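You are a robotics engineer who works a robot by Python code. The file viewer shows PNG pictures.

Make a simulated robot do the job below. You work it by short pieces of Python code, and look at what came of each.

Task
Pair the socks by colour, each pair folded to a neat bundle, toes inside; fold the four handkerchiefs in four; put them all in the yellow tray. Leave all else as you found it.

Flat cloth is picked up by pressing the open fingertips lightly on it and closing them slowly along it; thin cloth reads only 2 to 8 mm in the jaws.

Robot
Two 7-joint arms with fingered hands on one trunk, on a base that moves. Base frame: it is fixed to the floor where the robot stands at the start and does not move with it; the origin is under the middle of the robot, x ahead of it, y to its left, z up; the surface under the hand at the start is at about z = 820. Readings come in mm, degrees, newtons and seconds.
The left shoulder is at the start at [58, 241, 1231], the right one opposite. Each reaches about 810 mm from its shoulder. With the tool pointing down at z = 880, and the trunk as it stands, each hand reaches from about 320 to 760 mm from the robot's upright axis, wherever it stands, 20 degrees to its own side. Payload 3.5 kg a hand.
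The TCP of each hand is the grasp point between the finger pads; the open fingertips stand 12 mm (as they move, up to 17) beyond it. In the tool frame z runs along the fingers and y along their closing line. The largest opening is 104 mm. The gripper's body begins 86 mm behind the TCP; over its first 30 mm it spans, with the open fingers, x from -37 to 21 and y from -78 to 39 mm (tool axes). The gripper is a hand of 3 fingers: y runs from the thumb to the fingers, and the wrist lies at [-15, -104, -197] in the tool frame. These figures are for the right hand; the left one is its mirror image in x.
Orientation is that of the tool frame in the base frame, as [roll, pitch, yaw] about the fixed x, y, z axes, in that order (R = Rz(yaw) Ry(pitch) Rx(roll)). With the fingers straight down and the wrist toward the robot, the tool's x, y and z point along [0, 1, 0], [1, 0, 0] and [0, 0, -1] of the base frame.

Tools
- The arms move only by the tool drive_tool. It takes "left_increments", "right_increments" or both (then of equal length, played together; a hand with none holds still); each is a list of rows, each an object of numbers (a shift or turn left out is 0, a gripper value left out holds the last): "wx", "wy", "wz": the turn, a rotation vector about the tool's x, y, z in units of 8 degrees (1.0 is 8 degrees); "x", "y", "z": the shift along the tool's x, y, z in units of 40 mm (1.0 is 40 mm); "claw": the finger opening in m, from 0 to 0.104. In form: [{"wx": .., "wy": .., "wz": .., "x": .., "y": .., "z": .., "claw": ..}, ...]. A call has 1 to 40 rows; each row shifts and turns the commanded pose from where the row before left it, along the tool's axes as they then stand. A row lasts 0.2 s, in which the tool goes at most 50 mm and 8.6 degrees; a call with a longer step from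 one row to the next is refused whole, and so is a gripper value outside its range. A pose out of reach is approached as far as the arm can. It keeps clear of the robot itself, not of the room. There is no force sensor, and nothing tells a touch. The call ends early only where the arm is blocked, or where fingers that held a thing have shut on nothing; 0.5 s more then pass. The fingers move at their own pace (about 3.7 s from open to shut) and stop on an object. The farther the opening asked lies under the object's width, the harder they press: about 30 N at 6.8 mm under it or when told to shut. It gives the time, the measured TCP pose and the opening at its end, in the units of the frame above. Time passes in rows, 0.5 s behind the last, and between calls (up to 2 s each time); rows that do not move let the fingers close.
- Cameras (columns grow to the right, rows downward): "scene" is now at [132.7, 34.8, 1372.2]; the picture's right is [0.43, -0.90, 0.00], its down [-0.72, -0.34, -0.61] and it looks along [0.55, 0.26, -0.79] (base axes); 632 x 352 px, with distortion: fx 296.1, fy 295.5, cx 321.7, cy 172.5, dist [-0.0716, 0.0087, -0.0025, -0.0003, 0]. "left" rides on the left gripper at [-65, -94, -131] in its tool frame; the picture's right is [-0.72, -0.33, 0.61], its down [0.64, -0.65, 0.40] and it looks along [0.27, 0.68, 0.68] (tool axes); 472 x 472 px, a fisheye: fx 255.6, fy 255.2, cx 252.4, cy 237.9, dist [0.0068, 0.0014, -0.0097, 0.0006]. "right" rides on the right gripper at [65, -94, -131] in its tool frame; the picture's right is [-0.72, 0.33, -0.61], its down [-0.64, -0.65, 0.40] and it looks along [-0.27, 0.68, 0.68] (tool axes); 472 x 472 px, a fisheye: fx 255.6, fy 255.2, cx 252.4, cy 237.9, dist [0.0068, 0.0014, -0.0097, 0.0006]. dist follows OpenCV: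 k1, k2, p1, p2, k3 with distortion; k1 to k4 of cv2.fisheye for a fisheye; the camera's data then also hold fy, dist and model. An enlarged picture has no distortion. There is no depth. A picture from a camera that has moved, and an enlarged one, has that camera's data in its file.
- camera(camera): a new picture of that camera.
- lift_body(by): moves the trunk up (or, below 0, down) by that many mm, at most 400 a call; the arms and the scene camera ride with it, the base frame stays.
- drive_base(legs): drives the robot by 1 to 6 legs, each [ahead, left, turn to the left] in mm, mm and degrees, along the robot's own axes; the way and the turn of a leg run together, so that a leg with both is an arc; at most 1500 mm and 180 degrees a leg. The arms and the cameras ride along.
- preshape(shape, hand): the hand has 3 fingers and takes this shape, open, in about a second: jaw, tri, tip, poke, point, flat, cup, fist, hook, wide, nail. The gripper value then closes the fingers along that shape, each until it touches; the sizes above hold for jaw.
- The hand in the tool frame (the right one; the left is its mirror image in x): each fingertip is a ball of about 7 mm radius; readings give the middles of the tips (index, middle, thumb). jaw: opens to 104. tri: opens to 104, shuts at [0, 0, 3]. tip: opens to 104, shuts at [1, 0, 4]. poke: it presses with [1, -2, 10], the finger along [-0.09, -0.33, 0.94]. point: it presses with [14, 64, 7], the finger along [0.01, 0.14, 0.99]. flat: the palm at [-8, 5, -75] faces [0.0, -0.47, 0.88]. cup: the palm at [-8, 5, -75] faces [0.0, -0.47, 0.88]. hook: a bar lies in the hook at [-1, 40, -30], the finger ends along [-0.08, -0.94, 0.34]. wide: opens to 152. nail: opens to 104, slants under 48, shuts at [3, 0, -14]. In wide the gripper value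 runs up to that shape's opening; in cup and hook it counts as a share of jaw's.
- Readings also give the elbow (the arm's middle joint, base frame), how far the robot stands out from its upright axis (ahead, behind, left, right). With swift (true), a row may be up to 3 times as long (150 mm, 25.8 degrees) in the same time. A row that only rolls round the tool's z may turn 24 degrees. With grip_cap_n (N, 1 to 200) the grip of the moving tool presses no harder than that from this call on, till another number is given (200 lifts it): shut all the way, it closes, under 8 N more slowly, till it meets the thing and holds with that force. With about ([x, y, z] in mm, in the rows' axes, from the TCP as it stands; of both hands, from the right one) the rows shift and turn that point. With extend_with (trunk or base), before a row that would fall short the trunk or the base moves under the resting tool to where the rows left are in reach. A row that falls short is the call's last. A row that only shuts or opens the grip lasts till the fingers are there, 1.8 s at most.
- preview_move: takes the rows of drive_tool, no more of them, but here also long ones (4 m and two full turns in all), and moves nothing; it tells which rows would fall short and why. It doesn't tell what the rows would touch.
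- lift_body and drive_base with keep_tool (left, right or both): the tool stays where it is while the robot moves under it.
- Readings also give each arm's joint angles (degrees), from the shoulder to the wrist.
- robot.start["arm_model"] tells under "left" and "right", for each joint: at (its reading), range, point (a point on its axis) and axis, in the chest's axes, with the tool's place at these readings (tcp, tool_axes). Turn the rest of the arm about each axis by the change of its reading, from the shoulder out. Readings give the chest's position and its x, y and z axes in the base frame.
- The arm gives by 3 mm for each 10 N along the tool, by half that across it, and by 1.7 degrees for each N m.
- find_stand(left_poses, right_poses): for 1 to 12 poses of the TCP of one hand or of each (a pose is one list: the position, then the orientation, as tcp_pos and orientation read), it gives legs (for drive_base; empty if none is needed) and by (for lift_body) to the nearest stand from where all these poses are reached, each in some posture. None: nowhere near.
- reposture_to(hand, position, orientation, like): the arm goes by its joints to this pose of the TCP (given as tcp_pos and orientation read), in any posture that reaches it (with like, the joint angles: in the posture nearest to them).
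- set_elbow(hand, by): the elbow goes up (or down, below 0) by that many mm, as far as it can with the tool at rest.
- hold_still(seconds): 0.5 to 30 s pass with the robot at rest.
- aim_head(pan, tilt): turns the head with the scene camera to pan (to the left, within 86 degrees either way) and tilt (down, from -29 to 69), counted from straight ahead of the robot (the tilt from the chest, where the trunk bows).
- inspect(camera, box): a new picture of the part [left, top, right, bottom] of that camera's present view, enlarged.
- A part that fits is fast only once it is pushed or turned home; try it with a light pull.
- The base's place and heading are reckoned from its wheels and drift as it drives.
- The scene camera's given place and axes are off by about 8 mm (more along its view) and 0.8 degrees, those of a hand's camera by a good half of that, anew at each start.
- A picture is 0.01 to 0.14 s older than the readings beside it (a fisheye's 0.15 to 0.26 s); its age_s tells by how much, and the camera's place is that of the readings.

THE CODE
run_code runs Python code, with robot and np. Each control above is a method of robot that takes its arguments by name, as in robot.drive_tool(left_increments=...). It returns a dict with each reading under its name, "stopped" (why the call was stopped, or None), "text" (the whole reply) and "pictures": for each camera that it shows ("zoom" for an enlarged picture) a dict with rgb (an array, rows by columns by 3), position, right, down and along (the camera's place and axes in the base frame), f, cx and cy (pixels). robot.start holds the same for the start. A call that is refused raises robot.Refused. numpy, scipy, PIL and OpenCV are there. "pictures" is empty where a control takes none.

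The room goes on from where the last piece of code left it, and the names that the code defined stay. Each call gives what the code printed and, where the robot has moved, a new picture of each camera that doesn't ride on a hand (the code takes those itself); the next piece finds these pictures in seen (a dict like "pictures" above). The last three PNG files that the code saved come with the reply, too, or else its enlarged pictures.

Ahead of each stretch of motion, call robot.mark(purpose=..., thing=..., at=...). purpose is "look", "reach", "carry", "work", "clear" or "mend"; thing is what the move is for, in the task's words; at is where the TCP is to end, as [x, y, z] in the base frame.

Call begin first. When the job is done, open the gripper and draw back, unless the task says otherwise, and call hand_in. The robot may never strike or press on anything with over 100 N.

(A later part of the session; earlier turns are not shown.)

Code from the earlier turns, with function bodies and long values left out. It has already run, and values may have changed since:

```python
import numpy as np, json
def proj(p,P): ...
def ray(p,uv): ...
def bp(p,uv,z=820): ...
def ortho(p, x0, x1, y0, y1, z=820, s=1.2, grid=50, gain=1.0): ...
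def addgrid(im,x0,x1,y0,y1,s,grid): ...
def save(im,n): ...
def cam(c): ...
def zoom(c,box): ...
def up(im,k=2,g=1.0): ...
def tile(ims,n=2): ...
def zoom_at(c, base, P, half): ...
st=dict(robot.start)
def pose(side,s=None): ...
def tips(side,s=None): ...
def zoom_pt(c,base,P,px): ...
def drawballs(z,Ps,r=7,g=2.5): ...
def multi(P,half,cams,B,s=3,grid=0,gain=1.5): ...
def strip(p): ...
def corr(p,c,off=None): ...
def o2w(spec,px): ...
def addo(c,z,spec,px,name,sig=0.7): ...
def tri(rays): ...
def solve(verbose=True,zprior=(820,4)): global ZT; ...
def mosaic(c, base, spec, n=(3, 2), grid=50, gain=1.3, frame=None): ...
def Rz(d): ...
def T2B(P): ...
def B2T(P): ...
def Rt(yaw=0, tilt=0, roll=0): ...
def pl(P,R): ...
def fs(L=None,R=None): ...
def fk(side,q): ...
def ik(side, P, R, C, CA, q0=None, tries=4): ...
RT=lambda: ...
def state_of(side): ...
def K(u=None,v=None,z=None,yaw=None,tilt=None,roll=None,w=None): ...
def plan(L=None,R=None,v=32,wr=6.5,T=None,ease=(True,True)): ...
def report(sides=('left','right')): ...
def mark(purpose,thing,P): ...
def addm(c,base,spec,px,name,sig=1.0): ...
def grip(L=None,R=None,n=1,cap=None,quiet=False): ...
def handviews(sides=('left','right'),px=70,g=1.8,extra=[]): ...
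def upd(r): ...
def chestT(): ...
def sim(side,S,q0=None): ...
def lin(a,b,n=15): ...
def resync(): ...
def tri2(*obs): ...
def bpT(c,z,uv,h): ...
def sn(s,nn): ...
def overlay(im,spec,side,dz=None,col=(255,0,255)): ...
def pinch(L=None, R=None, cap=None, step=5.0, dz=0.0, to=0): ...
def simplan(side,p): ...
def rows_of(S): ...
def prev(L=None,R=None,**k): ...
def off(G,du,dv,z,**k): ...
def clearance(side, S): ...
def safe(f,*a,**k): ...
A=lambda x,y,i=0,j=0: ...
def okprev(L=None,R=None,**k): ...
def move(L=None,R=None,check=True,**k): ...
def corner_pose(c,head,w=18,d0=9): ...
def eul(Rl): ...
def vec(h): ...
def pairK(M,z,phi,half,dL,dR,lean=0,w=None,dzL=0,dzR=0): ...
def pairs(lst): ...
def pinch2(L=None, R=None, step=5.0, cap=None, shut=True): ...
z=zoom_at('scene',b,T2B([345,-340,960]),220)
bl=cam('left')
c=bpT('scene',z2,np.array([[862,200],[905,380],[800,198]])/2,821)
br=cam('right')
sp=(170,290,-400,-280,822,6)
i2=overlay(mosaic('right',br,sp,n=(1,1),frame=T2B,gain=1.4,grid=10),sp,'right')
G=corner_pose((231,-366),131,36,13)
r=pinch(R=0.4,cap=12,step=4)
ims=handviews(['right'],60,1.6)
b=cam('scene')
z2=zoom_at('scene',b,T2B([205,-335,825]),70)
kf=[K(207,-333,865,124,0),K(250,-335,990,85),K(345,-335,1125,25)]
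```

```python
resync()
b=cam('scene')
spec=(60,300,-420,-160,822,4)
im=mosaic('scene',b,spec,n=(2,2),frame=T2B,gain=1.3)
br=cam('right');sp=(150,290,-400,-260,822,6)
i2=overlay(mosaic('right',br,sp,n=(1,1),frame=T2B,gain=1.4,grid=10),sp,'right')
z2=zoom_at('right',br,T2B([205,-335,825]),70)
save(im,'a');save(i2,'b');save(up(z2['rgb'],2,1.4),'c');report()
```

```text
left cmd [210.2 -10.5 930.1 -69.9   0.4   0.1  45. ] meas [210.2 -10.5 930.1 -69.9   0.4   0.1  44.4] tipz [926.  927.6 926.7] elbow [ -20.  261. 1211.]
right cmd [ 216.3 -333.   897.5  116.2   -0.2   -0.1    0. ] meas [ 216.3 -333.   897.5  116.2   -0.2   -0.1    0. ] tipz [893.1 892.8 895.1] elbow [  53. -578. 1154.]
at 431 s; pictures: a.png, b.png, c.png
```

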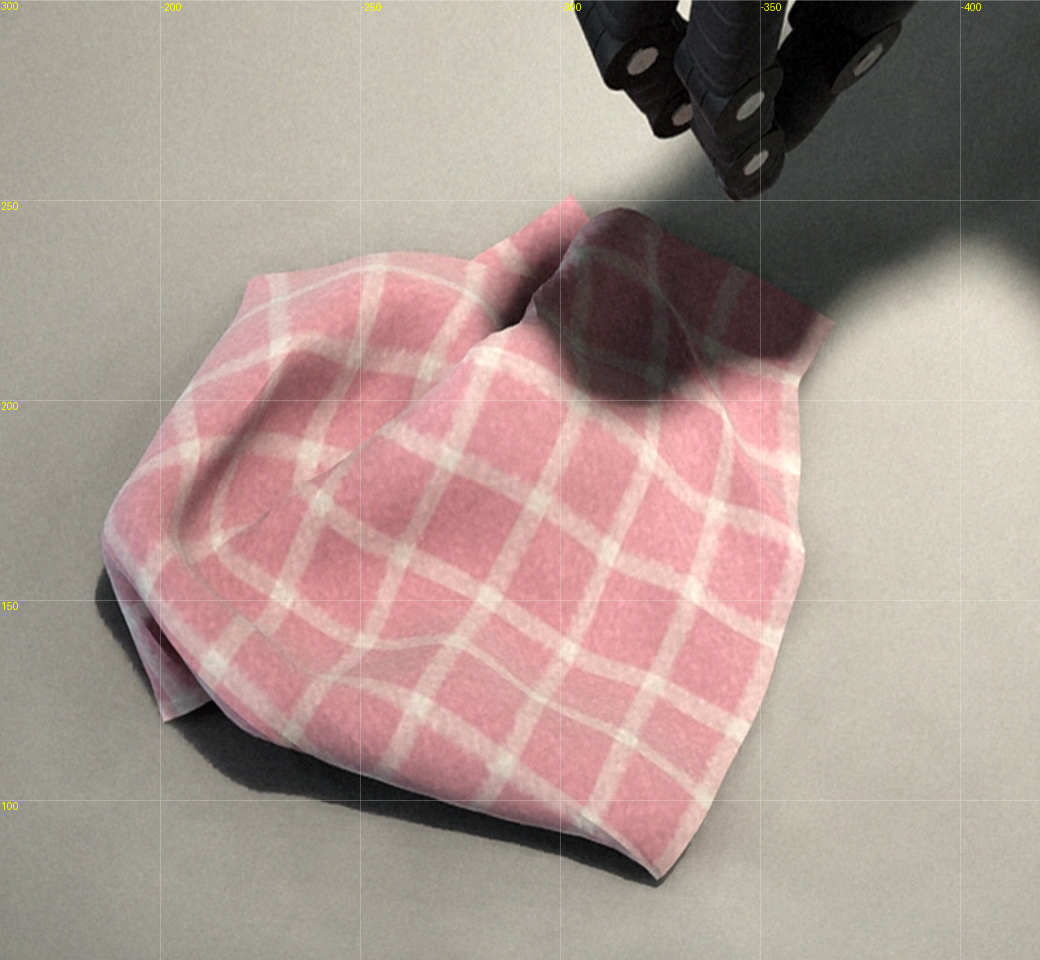

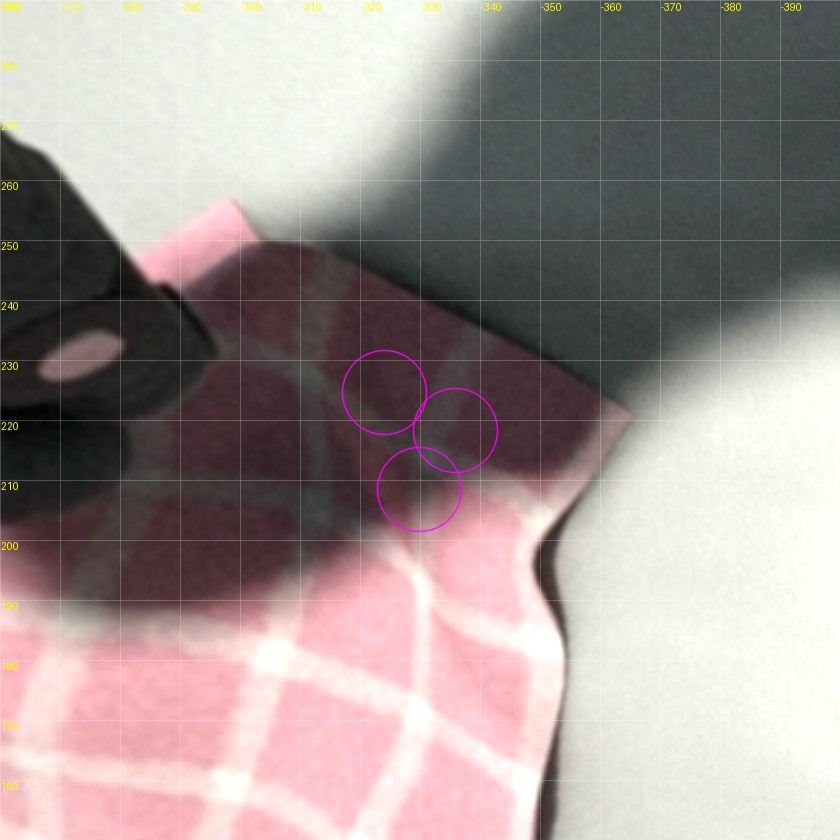

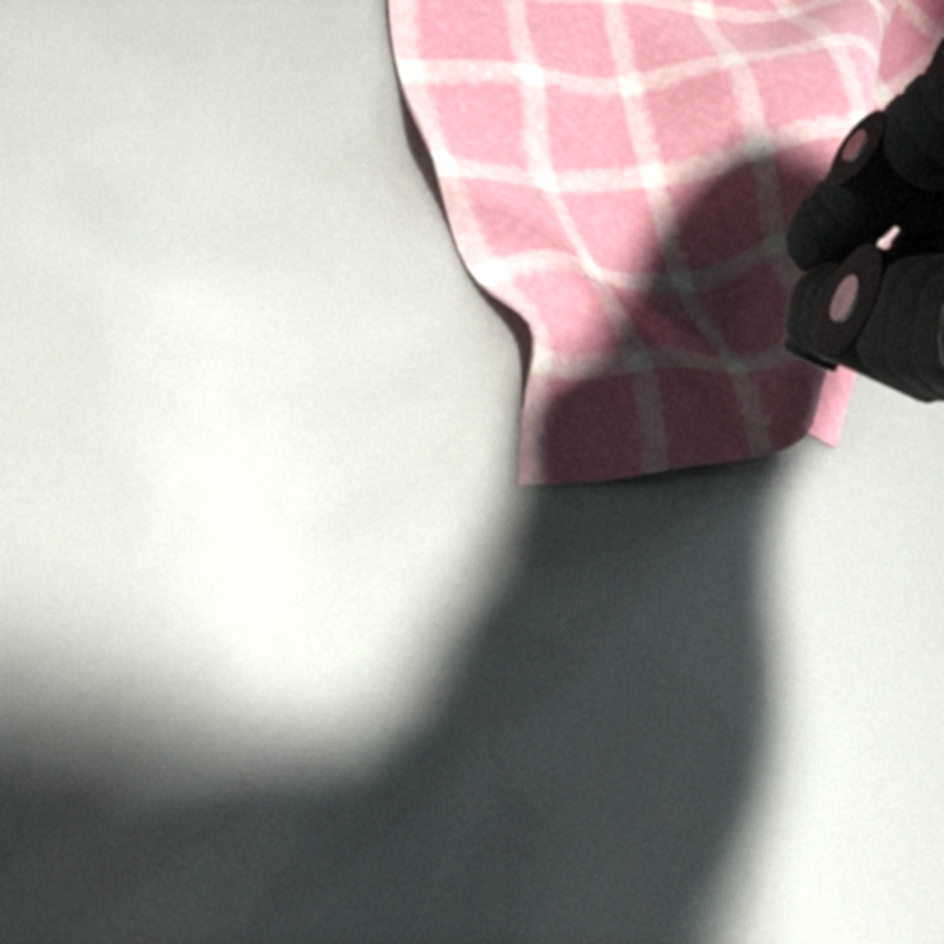

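```python
def pix(c,pic,P): return proj(corr(pic,c),T2B(np.array(P,float))[None])[0]
for n,a,c in [('tip',(219.5,-368.5),(221,-365)),('e1',(204,-359),(204,-351)),('x11',(212,-338),(211,-330)),('e2',(182,-359),(183,-352)),('x21',(197,-340),(193,-330)),('x22',(185,-322),(181,-306)),('x12',(229,-323),(228,-311)),('x23',(199,-305),(185,-276))]:
    print(n,tri2(('scene',b,pix('scene',b,[*a,822])),('right',br,pix('right',br,[*c,822]))))
```

```text
tip (array([ 219.4, -367.1,  824.4]), np.float64(1.6))
e1 (array([ 201.9, -356. ,  829. ]), np.float64(2.4))
x11 (array([ 209. , -335.5,  829.5]), np.float64(1.8))
e2 (array([ 181.4, -356.2,  826.9]), np.float64(2.6))
x21 (array([ 192. , -336.9,  832.4]), np.float64(1.4))
x22 (array([ 179.7, -317.9,  835.9]), np.float64(3.0))
x12 (array([ 224.2, -320. ,  833. ]), np.float64(2.4))
x23 (array([ 184.7, -299.9,  848.6]), np.float64(2.0))
at 431 s; pictures: none, as the robot has not moved
```

```python
G=corner_pose((219,-367),124,50,13);print(G)
mark('mend','pink handkerchief corner',[*G,830.5])
move(R=[K(G[0]+3,G[1],868,122,2,0,50),K(G[0],G[1],846,124,3,0,50),K(G[0],G[1],830.5,124)],v=[6,9,7])
print(st['right_fingertips'])
r=pinch(R=0.4,cap=12,step=4);print(r['right_fingertips'])
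ims=handviews(['right'],60,1.4)
b=cam('scene');z2=zoom_at('scene',b,T2B([195,-330,825]),70)
save(tile(ims,2),'a');save(up(z2['rgb'],2,1.5),'b')
```

```text
[ 193.84 -329.69]
t 434.0 rows 12
right cmd [ 193.8 -329.7  830.5  124.     3.     0.    50. ] meas [ 194.1 -329.2  833.9  123.8    3.    -0.1   49.2] tipz [831.6 831.9 829.9] elbow [  48. -559. 1115.]
[[5.9, 31.6, 3.9], [-10.7, 32.0, 3.7], [0.4, -32.5, 2.3]]
t 438.5
right cmd [ 188.2 -321.4  830.5  124.     3.     0.     0. ] meas [ 188.1 -321.   831.6  123.9    3.1   -0.1   10. ] tipz [828.9 829.7 830.3] elbow [  47. -559. 1113.]
[[6.0, 8.7, 3.2], [-11.4, 9.1, 2.4], [1.3, -4.5, 1.1]]
at 439 s; pictures: scene, a.png, b.png
```

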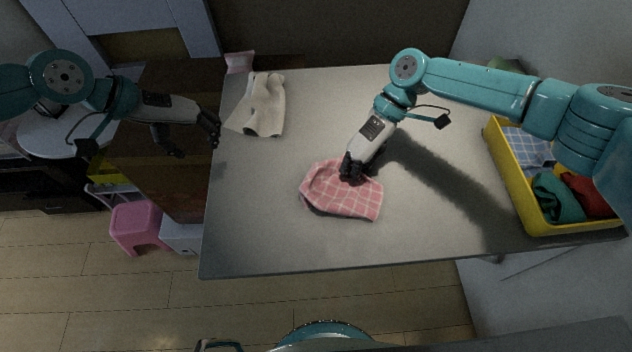

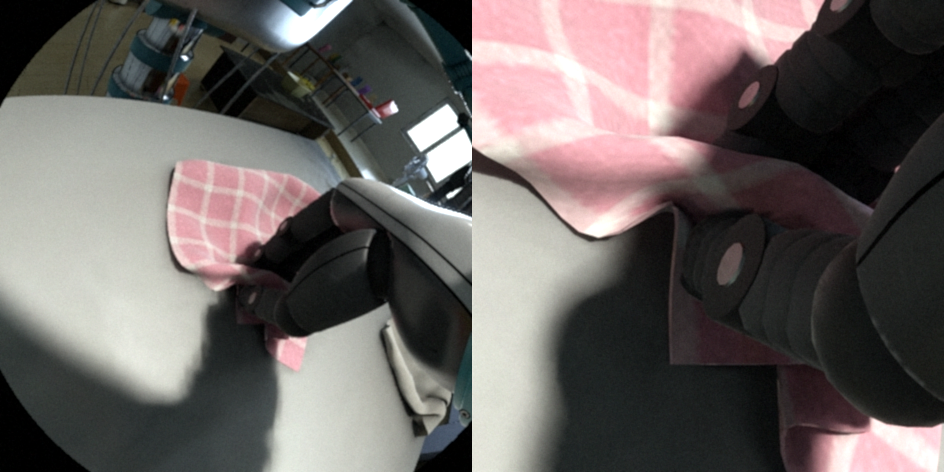

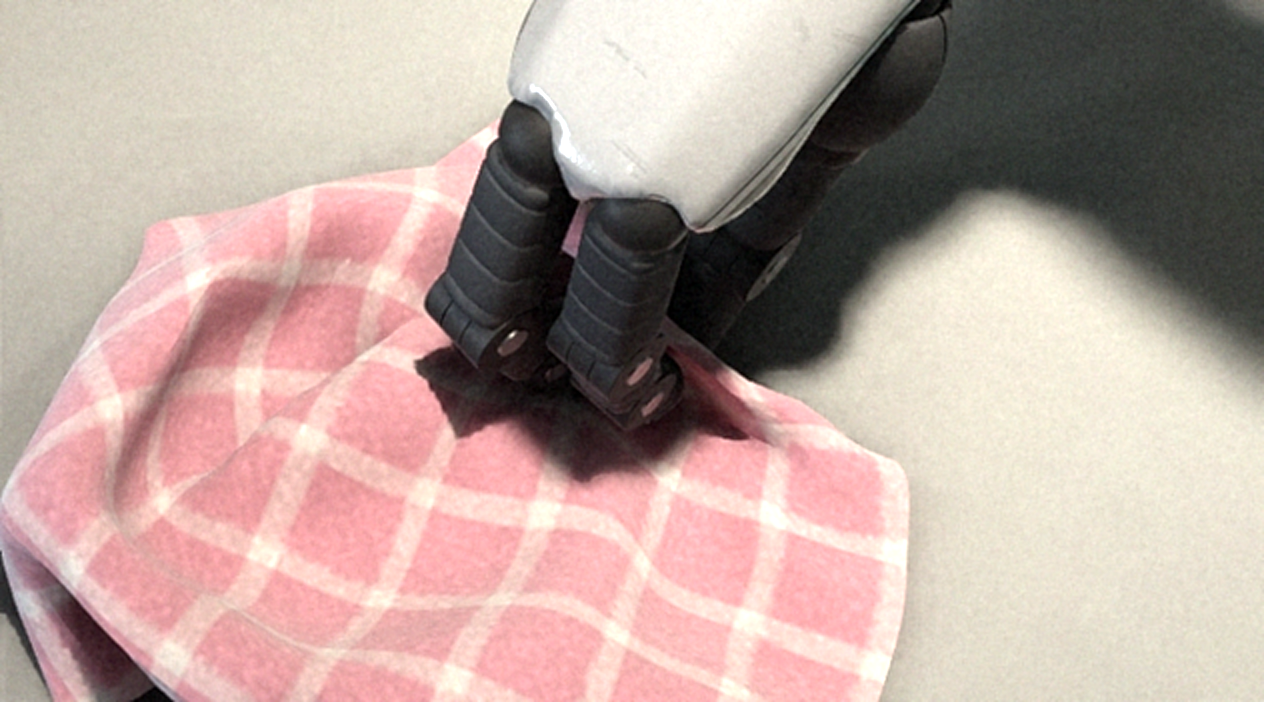

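```python
kf=[K(192,-323,865,122,0),K(245,-330,990,85),K(345,-335,1115,25)]
mark('work','pink handkerchief',[345,-335,1115])
move(R=kf,v=[12,30,30],wr=7.5)
print(st['right_fingertips'])
ims=handviews(['right'],90,1.5)
b=cam('scene');z=zoom_at('scene',b,T2B([345,-335,960]),240)
bl=cam('left');z2=zoom_at('left',bl,T2B([345,-335,980]),240)
save(tile(ims+[up(z2['rgb'],1,1.4)],3),'a');save(up(z['rgb'],2,1.4),'b')
```

```text
t 443.0 rows 20
right cmd [ 345. -335. 1115.   25.    0.    0.    0.] meas [ 344.8 -334.8 1115.4   25.1   -0.     0.1    9.4] tipz [1112.2 1113.  1116.1] elbow [  53. -584. 1296.]
[[6.0, 8.7, 3.2], [-11.4, 9.1, 2.4], [1.3, -5.3, -0.7]]
at 444 s; pictures: scene, a.png, b.png
```

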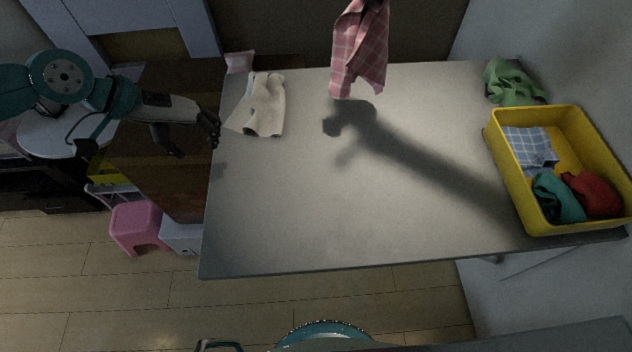

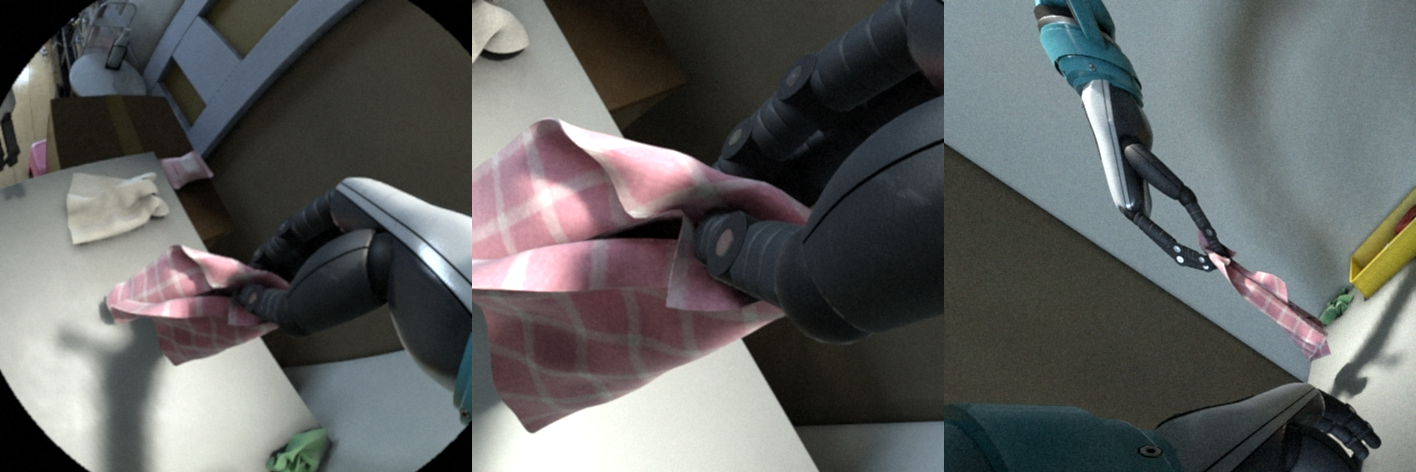

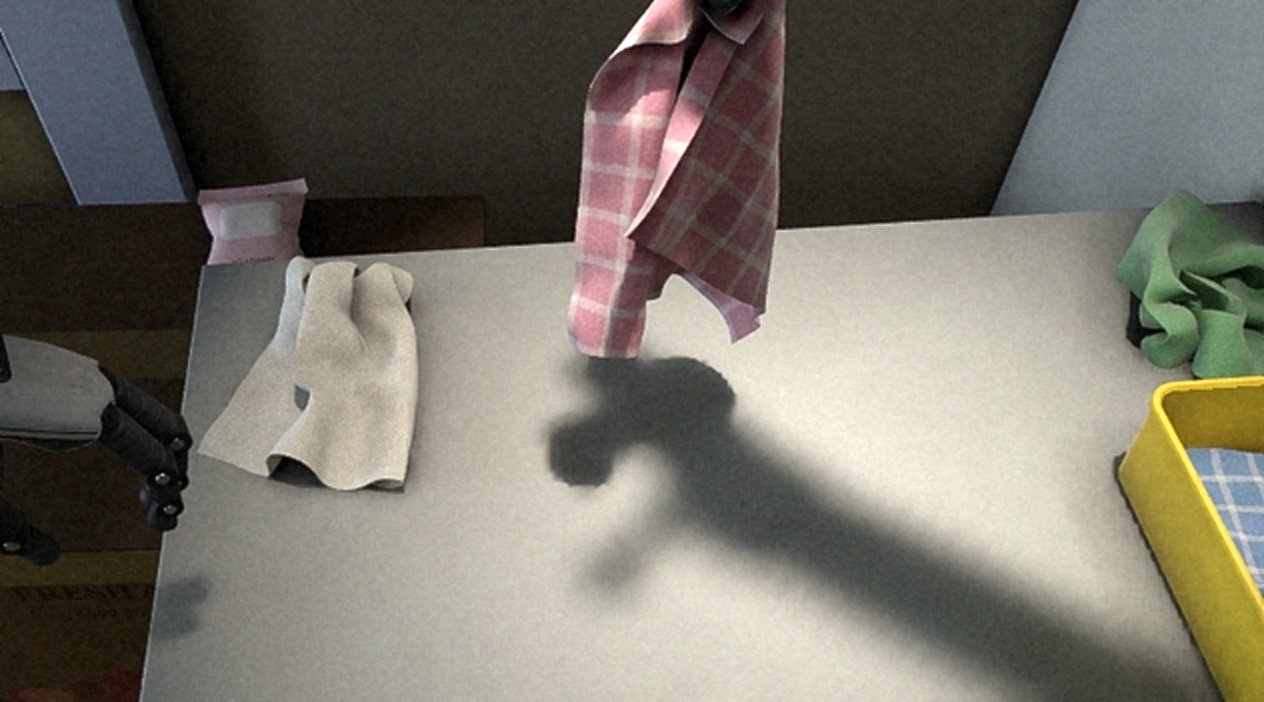

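```python
za=zoom('left',[int(x) for x in np.r_[proj(bl,T2B(np.array([[345,-335,1010.]])))[0]-75,proj(bl,T2B(np.array([[345,-335,1010.]])))[0]+75]])
zb=zoom('scene',[300,0,420,110])
br=cam('right');zc=zoom('right',[90,215,290,385])
save(up(za['rgb'],2,1.6),'a');save(up(zb['rgb'],2,1.8),'b');save(up(zc['rgb'],2,1.8),'c')
```

```text
at 444 s; pictures: a.png, b.png, c.png
```

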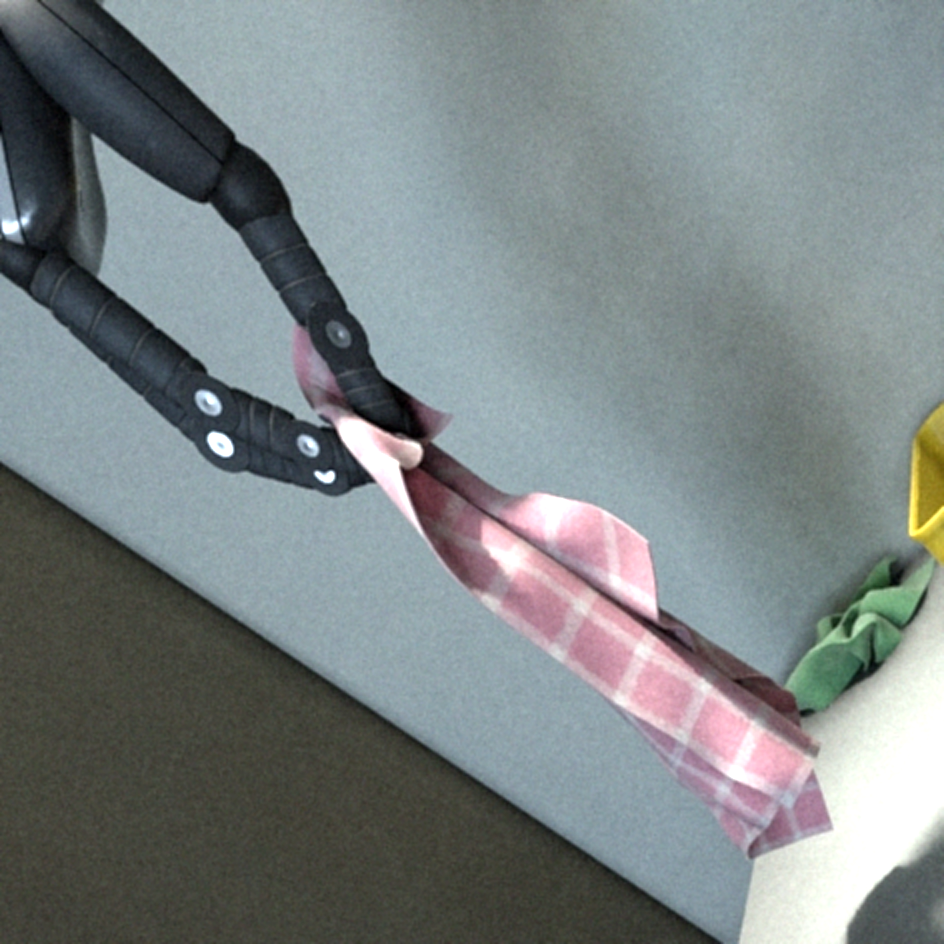

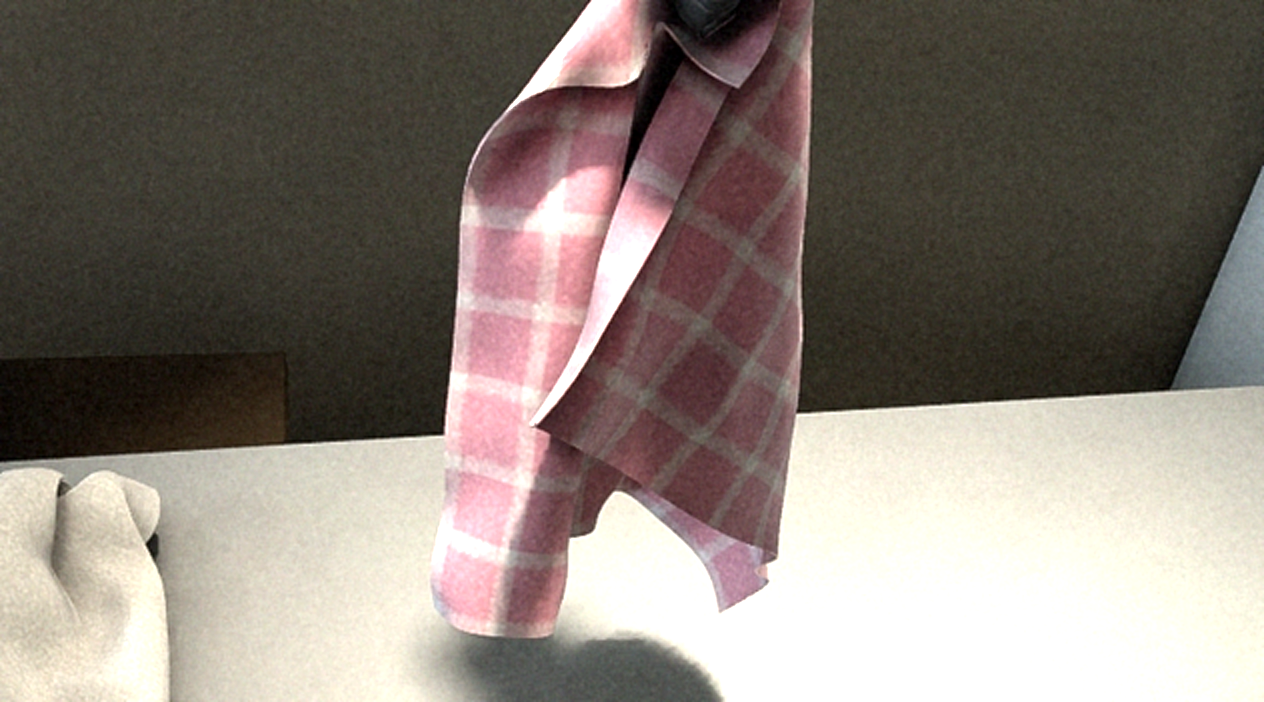

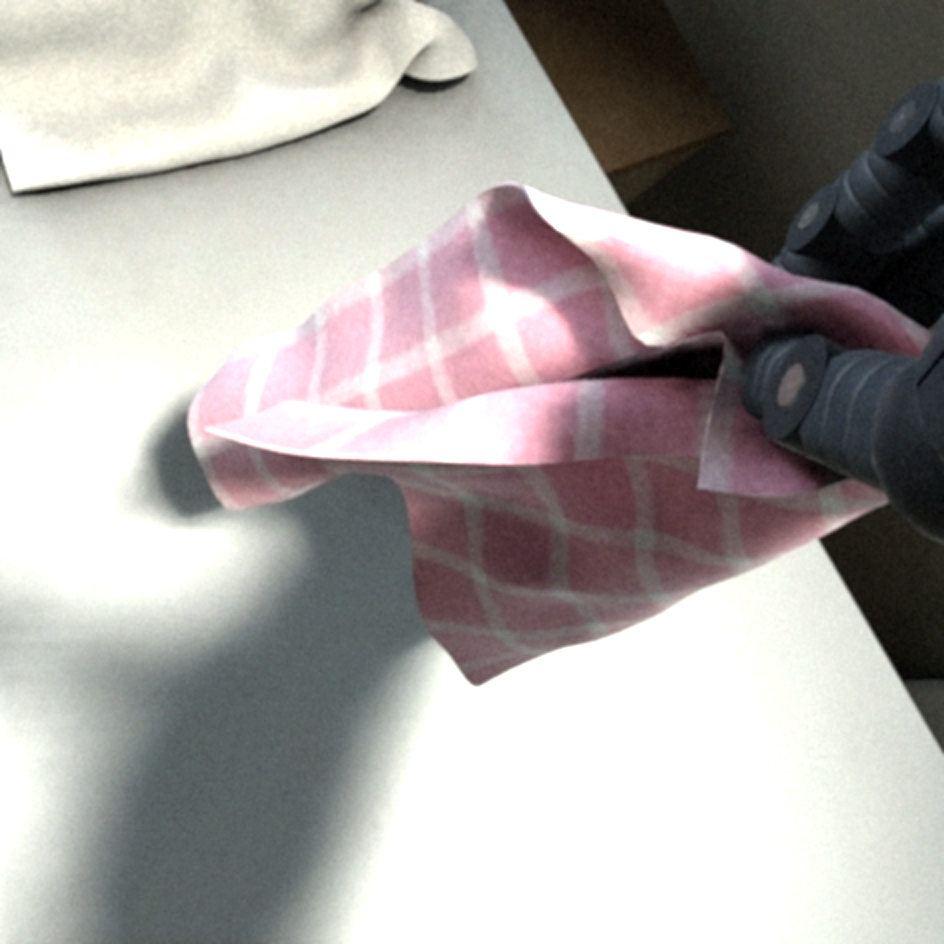

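```python
kf=[K(350,-333,1055,20),K(305,-348,1005,15),K(205,-385,915,15),K(100,-420,862,15)]
mark('work','pink handkerchief',[100,-420,862])
move(L=[K(210,-10,930),K(210,-20,930),K(210,-50,925),K(210,-80,920,-75)],R=kf,v=[22,24,28,24])
ims=handviews(['right'],90,1.5)
b=cam('scene')
spec=(20,420,-560,-160,824,2.6)
im=mosaic('scene',b,spec,n=(2,2),frame=T2B,gain=1.3)
bl=cam('left');z2=zoom_at('left',bl,T2B([200,-350,835]),140)
save(tile(ims+[up(z2['rgb'],1,1.4)],3),'a');save(im,'b')
```

```text
t 447.9 rows 18
left cmd [210.  -80.  920.  -75.    0.4   0.1  45. ] meas [209.9 -80.4 919.8 -74.8   0.2  -0.   44.4] tipz [915.6 917.2 916.5] elbow [  19.  223. 1202.]
right cmd [ 100. -420.  862.   15.    0.    0.    0.] meas [ 100.  -419.9  863.    15.1    0.2   -0.1    9.4] tipz [859.8 860.7 863.7] elbow [ -56. -708. 1179.]
at 448 s; pictures: scene, a.png, b.png
```

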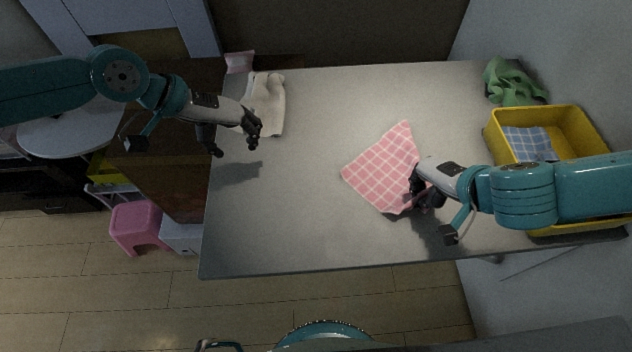

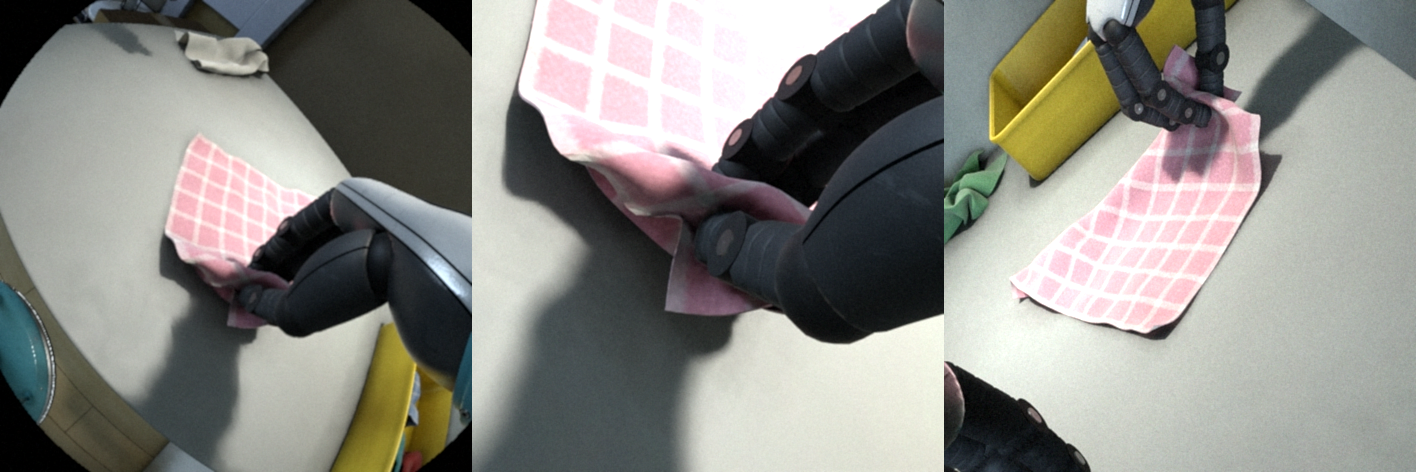

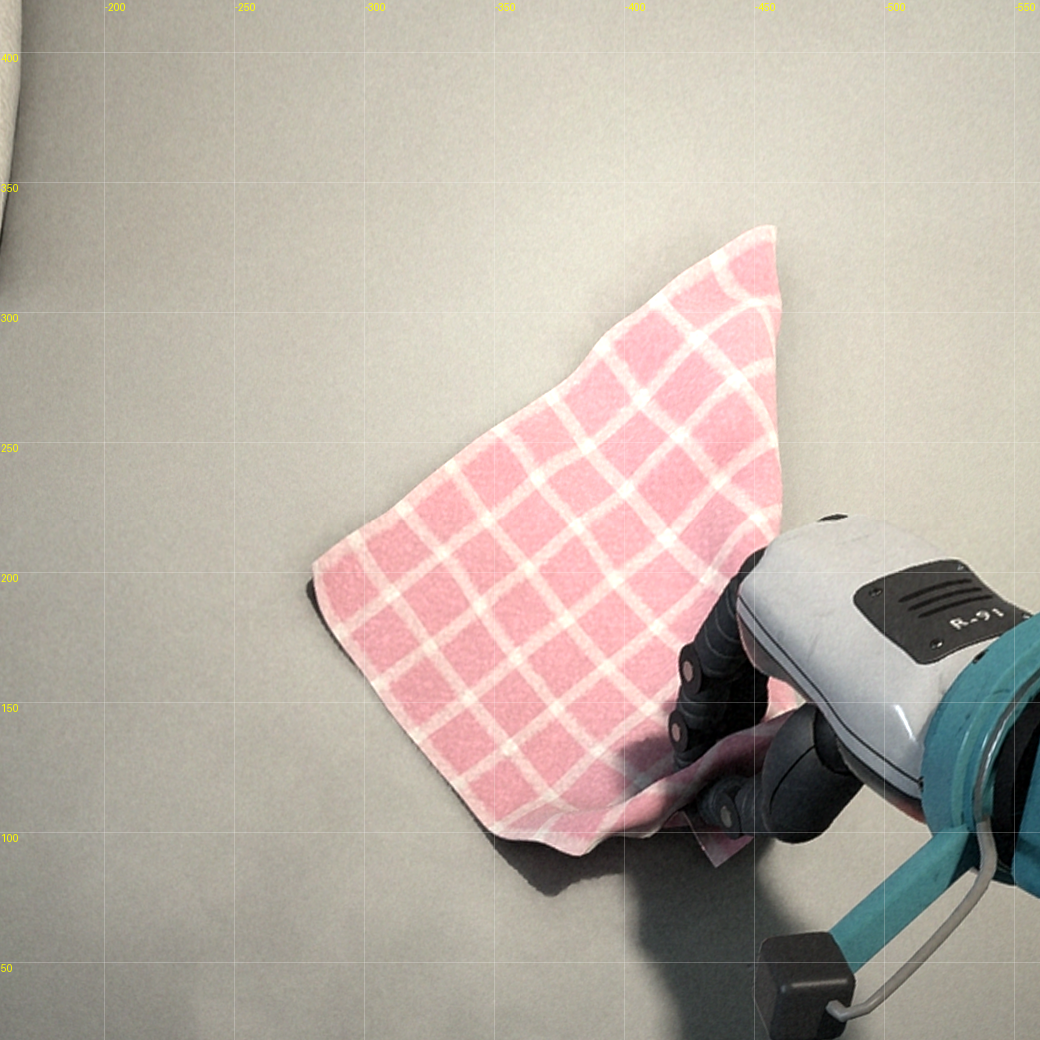

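```python
z1=zoom_at('scene',b,T2B([200,-310,825]),60)
z2=zoom_at('left',bl,T2B([200,-310,825]),60)
save(up(z1['rgb'],2,1.1),'a');save(up(z2['rgb'],2,1.1),'b')
```

```text
at 448 s; pictures: a.png, b.png
```

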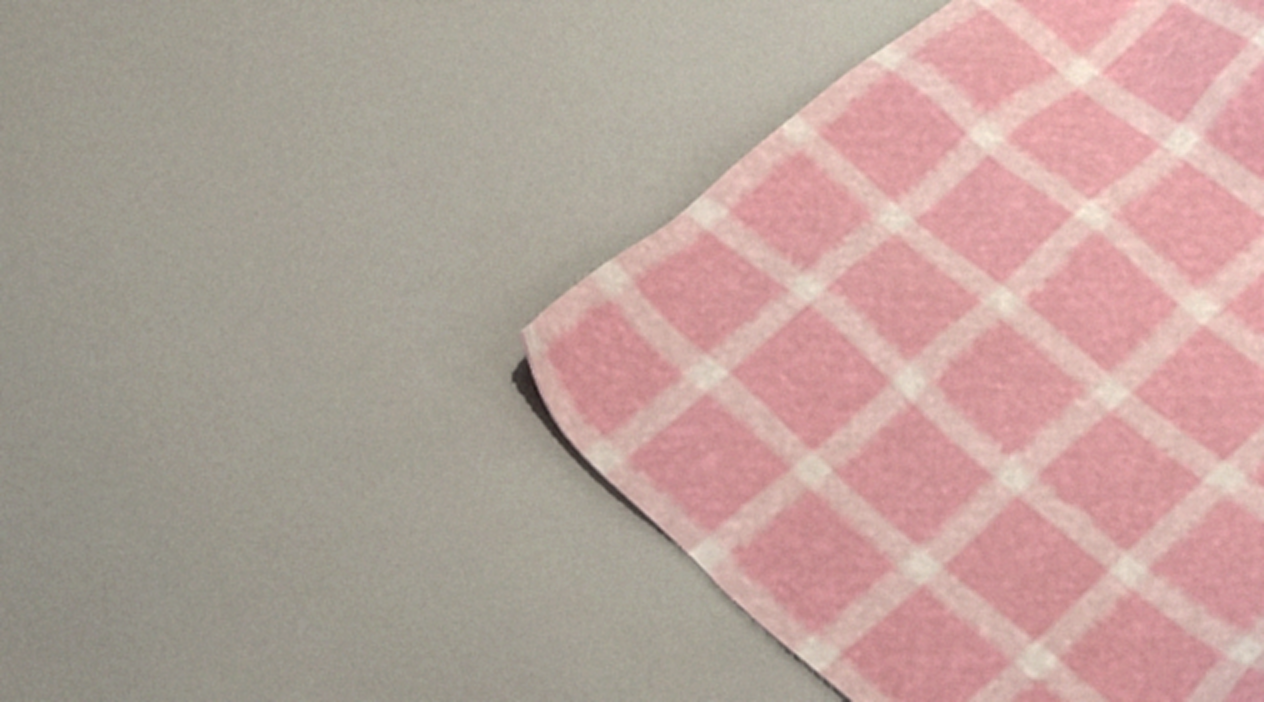

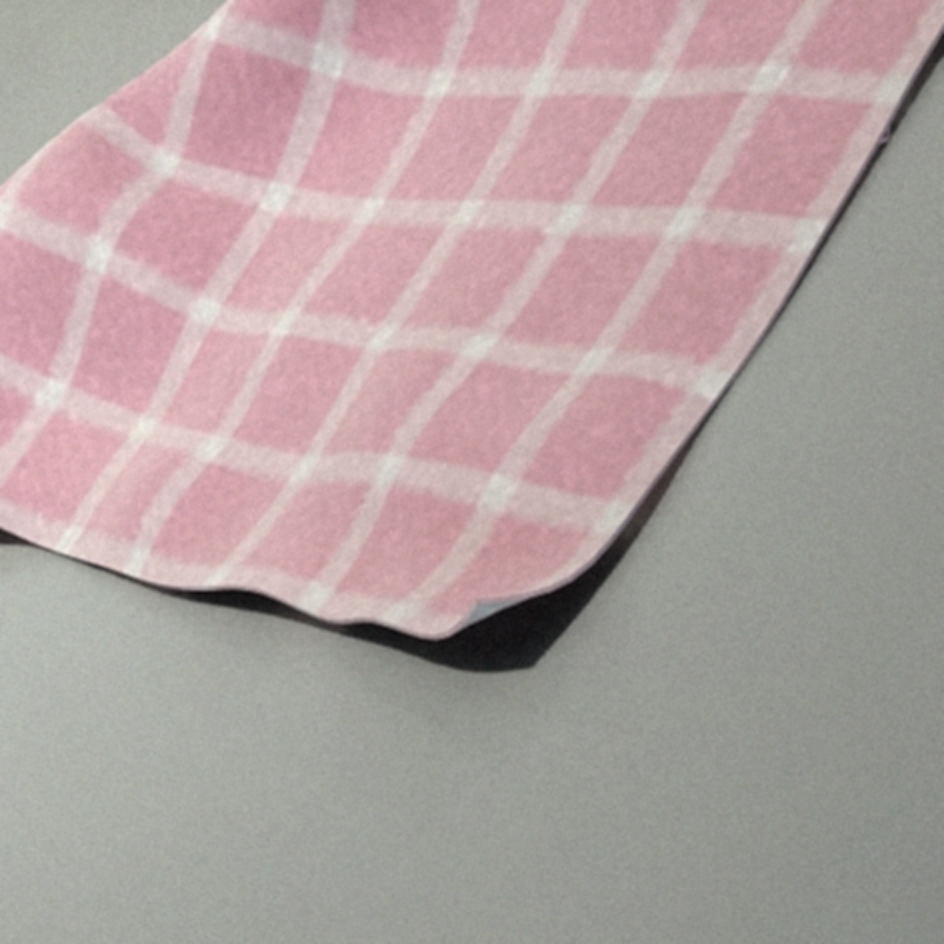

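```python
for n,a,c in [('tip',(522,330),(482,603)),('x11',(706,376),(497,492)),('e_near',(600,468),(622,525)),('e_far',(603,265),(403,622)),('x22',(909,382),(480,345)),('x12',(806,288),(390,468))]:
    print(n,tri2(('scene',z1,np.array(a)/2),('left',z2,np.array(c)/2)))
```

```text
tip (array([ 197.7, -279.3,  831.9]), np.float64(0.4))
x11 (array([ 193. , -310.9,  821.6]), np.float64(0.5))
e_near (array([ 178. , -290.9,  819.4]), np.float64(0.5))
e_far (array([ 213.3, -295.4,  824.8]), np.float64(1.0))
x22 (array([ 188.7, -345.1,  821.1]), np.float64(0.2))
x12 (array([ 208. , -330.3,  822.8]), np.float64(0.2))
at 448 s; pictures: none, as the robot has not moved
```

```python
G=np.array([196.3,-289.])
mark('reach','pink handkerchief second corner',[*G,831])
move(L=[K(200,-245,885,-92,2,0,31),K(G[0],G[1]+1,852,-97),K(G[0],G[1],831)],v=[28,16,7])
ims=handviews(['left'],55,1.4)
r=pinch(L=0.9,cap=12,step=4);print(r['left_fingertips'])
ims+=handviews(['left'],55,1.4)
br=cam('right');z3=zoom_at('right',br,T2B([195,-300,830]),60)
save(tile(ims,2),'a');save(up(z3['rgb'],2,1.2),'b')
```

```text
t 450.9 rows 14
left cmd [ 196.3 -289.   831.   -97.     2.     0.    31. ] meas [ 196.3 -289.3  833.1  -97.1    1.9   -0.1   30.8] tipz [829.4 830.1 828.7] elbow [  71.   32. 1121.]
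t 453.2
left cmd [ 194.6 -302.8  831.   -97.     2.     0.     0. ] meas [ 194.3 -302.7  831.   -97.1    1.9   -0.1    8.6] tipz [828.  828.9 831. ] elbow [  71.   19. 1122.]
[[-6.6, 8.3, 3.3], [11.2, 8.3, 2.4], [-1.1, -4.0, -0.1]]
at 454 s; pictures: scene, a.png, b.png
```

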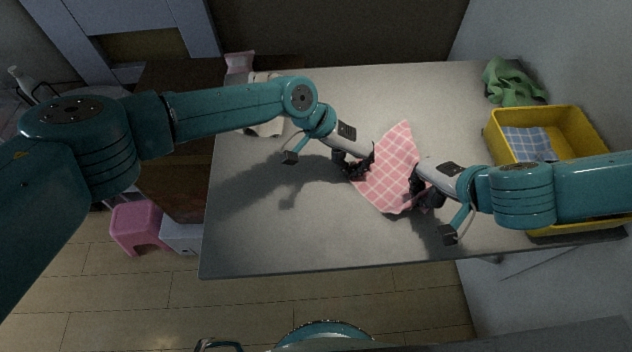

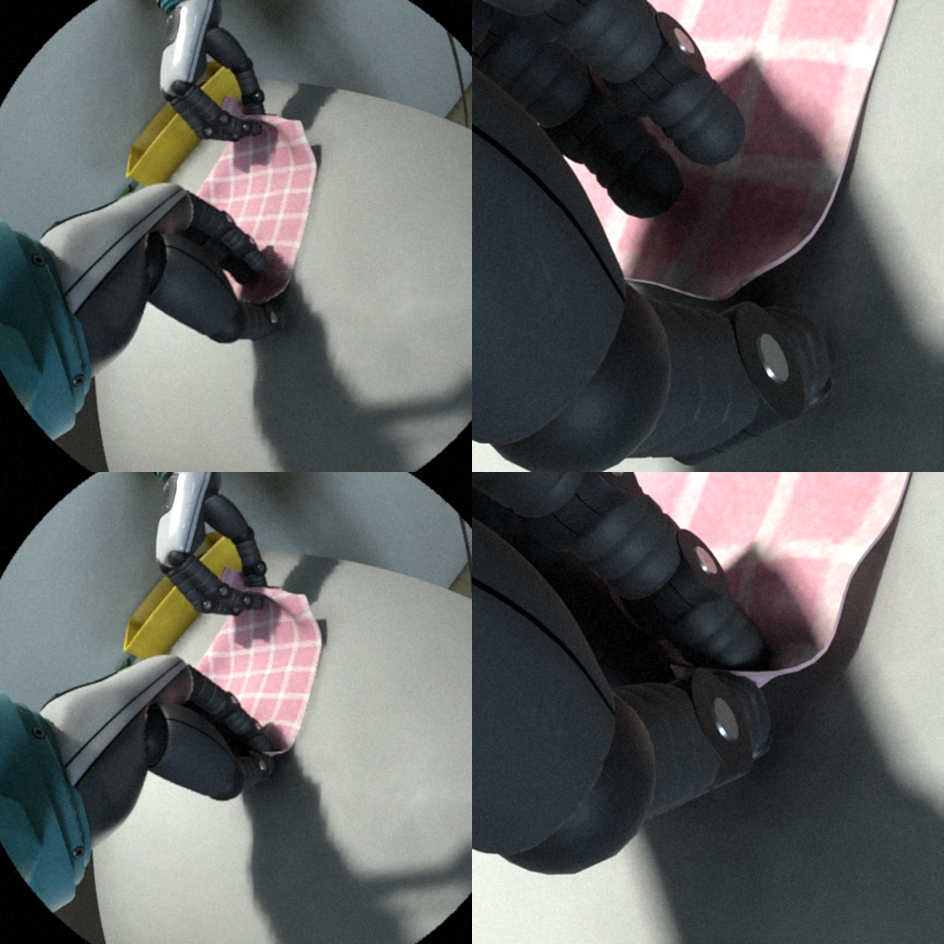

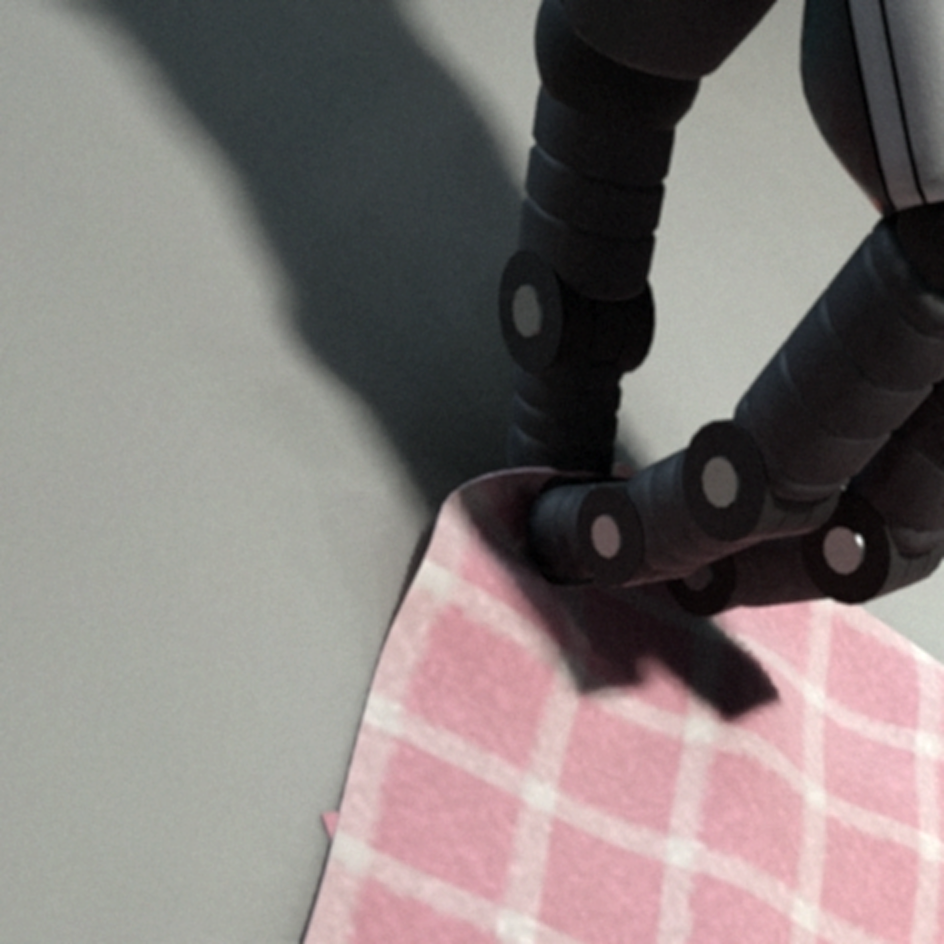

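```python
mark('clear','pink handkerchief',[105,-480,930])
move(L=[K(195,-303,852,-97,0)],R=[K(100,-421,866,w=30)],T=[4])
print(st['left_fingertips'])
kl=[K(200,-300,900,-92),K(235,-295,1020,-70),K(290,-300,1135,-50)]
kr=[K(100,-432,905,18,0,0,46),K(110,-480,930,30),K(120,-510,935,40)]
prev(L=kl,R=kr,v=30)
mark('work','pink handkerchief',[290,-300,1135])
move(L=kl,R=kr,v=[16,28,28])
ims=handviews(['left'],90,1.5)
b=cam('scene');z=zoom_at('scene',b,T2B([290,-300,950]),240)
br=cam('right')
save(tile(ims+[up(br['rgb'],1,1.4)],3),'a');save(up(z['rgb'],2,1.4),'b')
```

```text
t 455.0 rows 4
left cmd [ 195. -303.  852.  -97.    0.    0.    0.] meas [ 195.  -302.7  851.9  -97.1    0.1    0.     5.6] tipz [849.2 849.6 851.9] elbow [  77.   21. 1138.]
right cmd [ 100. -421.  866.   15.    0.    0.   30.] meas [ 100.1 -420.3  866.2   15.1    0.1    0.    29.4] tipz [862.  861.5 863.4] elbow [ -57. -708. 1181.]
[[-5.9, 7.2, 2.7], [10.4, 7.3, 2.3], [0.0, -2.5, 0.0]]
12 rows ['every row is in reach']
right max err 0.3 elbow v min -751.0 end [-158. -751. 1226.] q [ 106.   85. -123.  127.   72.  -35.    7.]
t 458.2 rows 14
left cmd [ 290. -300. 1135.  -50.    0.    0.    0.] meas [ 289.9 -299.8 1134.7  -50.    -0.1   -0.2    5.6] tipz [1131.3 1132.4 1134.7] elbow [  74.   20. 1333.]
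right cmd [ 120. -510.  935.   40.    0.    0.   46.] meas [ 119.8 -509.7  935.5   40.1   -0.     0.    44.2] tipz [931.3 931.2 932.3] elbow [-159. -751. 1226.]
at 460 s; pictures: scene, a.png, b.png
```

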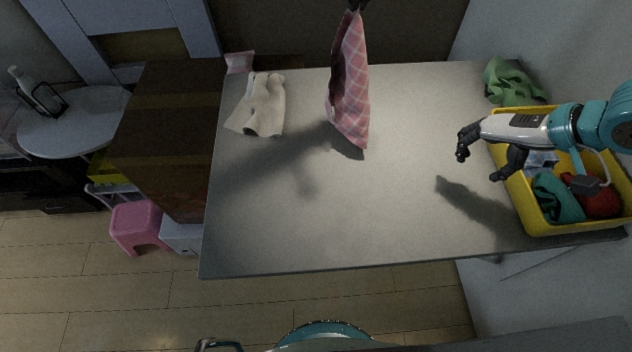

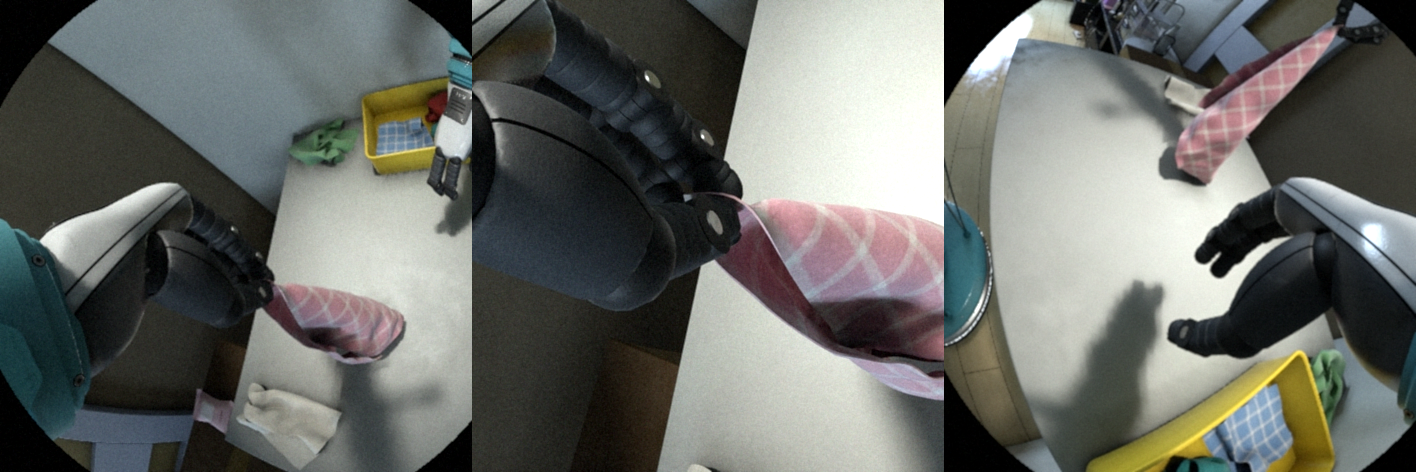

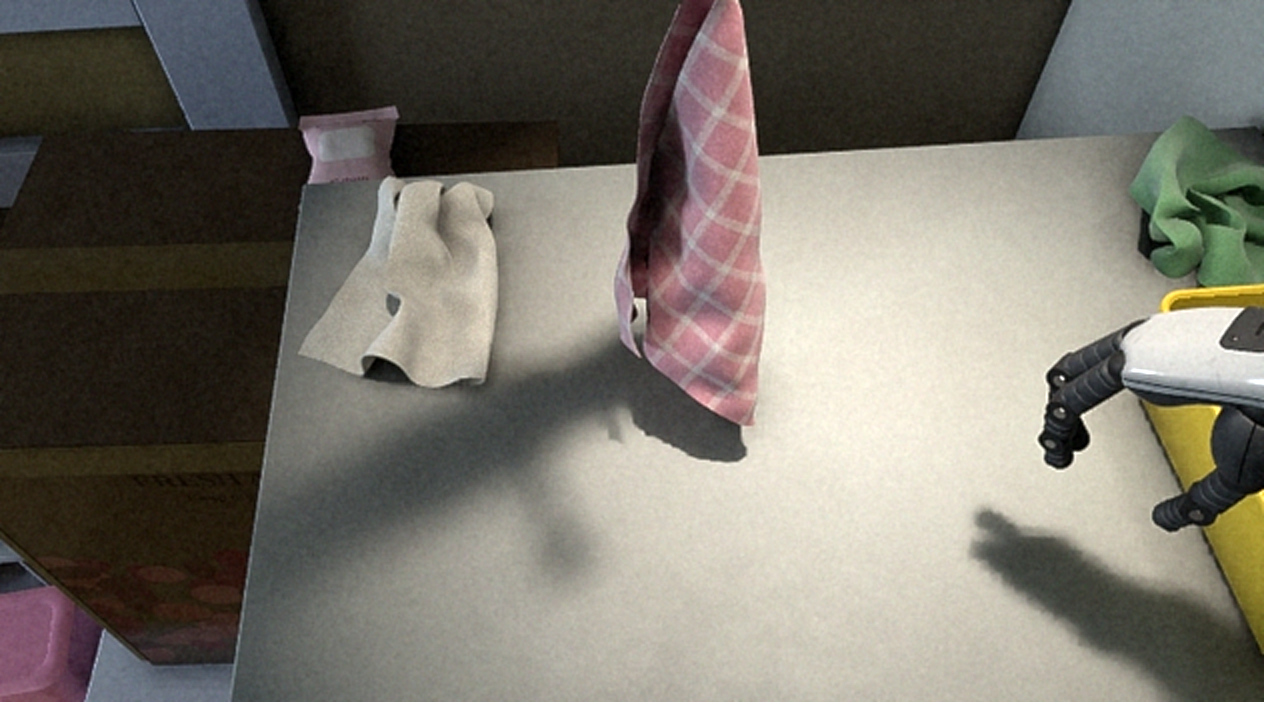

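```python
kl=[K(255,-285,1110,-36),K(200,-245,1035,-36),K(160,-212,980,-38)]
prev(L=kl+[K(110,-170,905,-42),K(75,-135,855,-45)],v=30)
mark('work','pink handkerchief',[75,-135,855])
move(L=kl,v=[16,20,18])
b=cam('scene');z=zoom_at('scene',b,T2B([220,-280,880]),200)
br=cam('right');z3=zoom_at('right',br,T2B([220,-280,880]),170)
save(up(z['rgb'],2,1.3),'a');save(up(z3['rgb'],2,1.3),'b')
```

```text
16 rows ['every row is in reach']
t 464.8 rows 14
left cmd [ 160. -212.  980.  -38.    0.    0.    0.] meas [ 160.6 -211.7  979.9  -38.     0.     0.     5.6] tipz [976.5 977.6 980.5] elbow [  69.  106. 1316.]
at 465 s; pictures: scene, a.png, b.png
```

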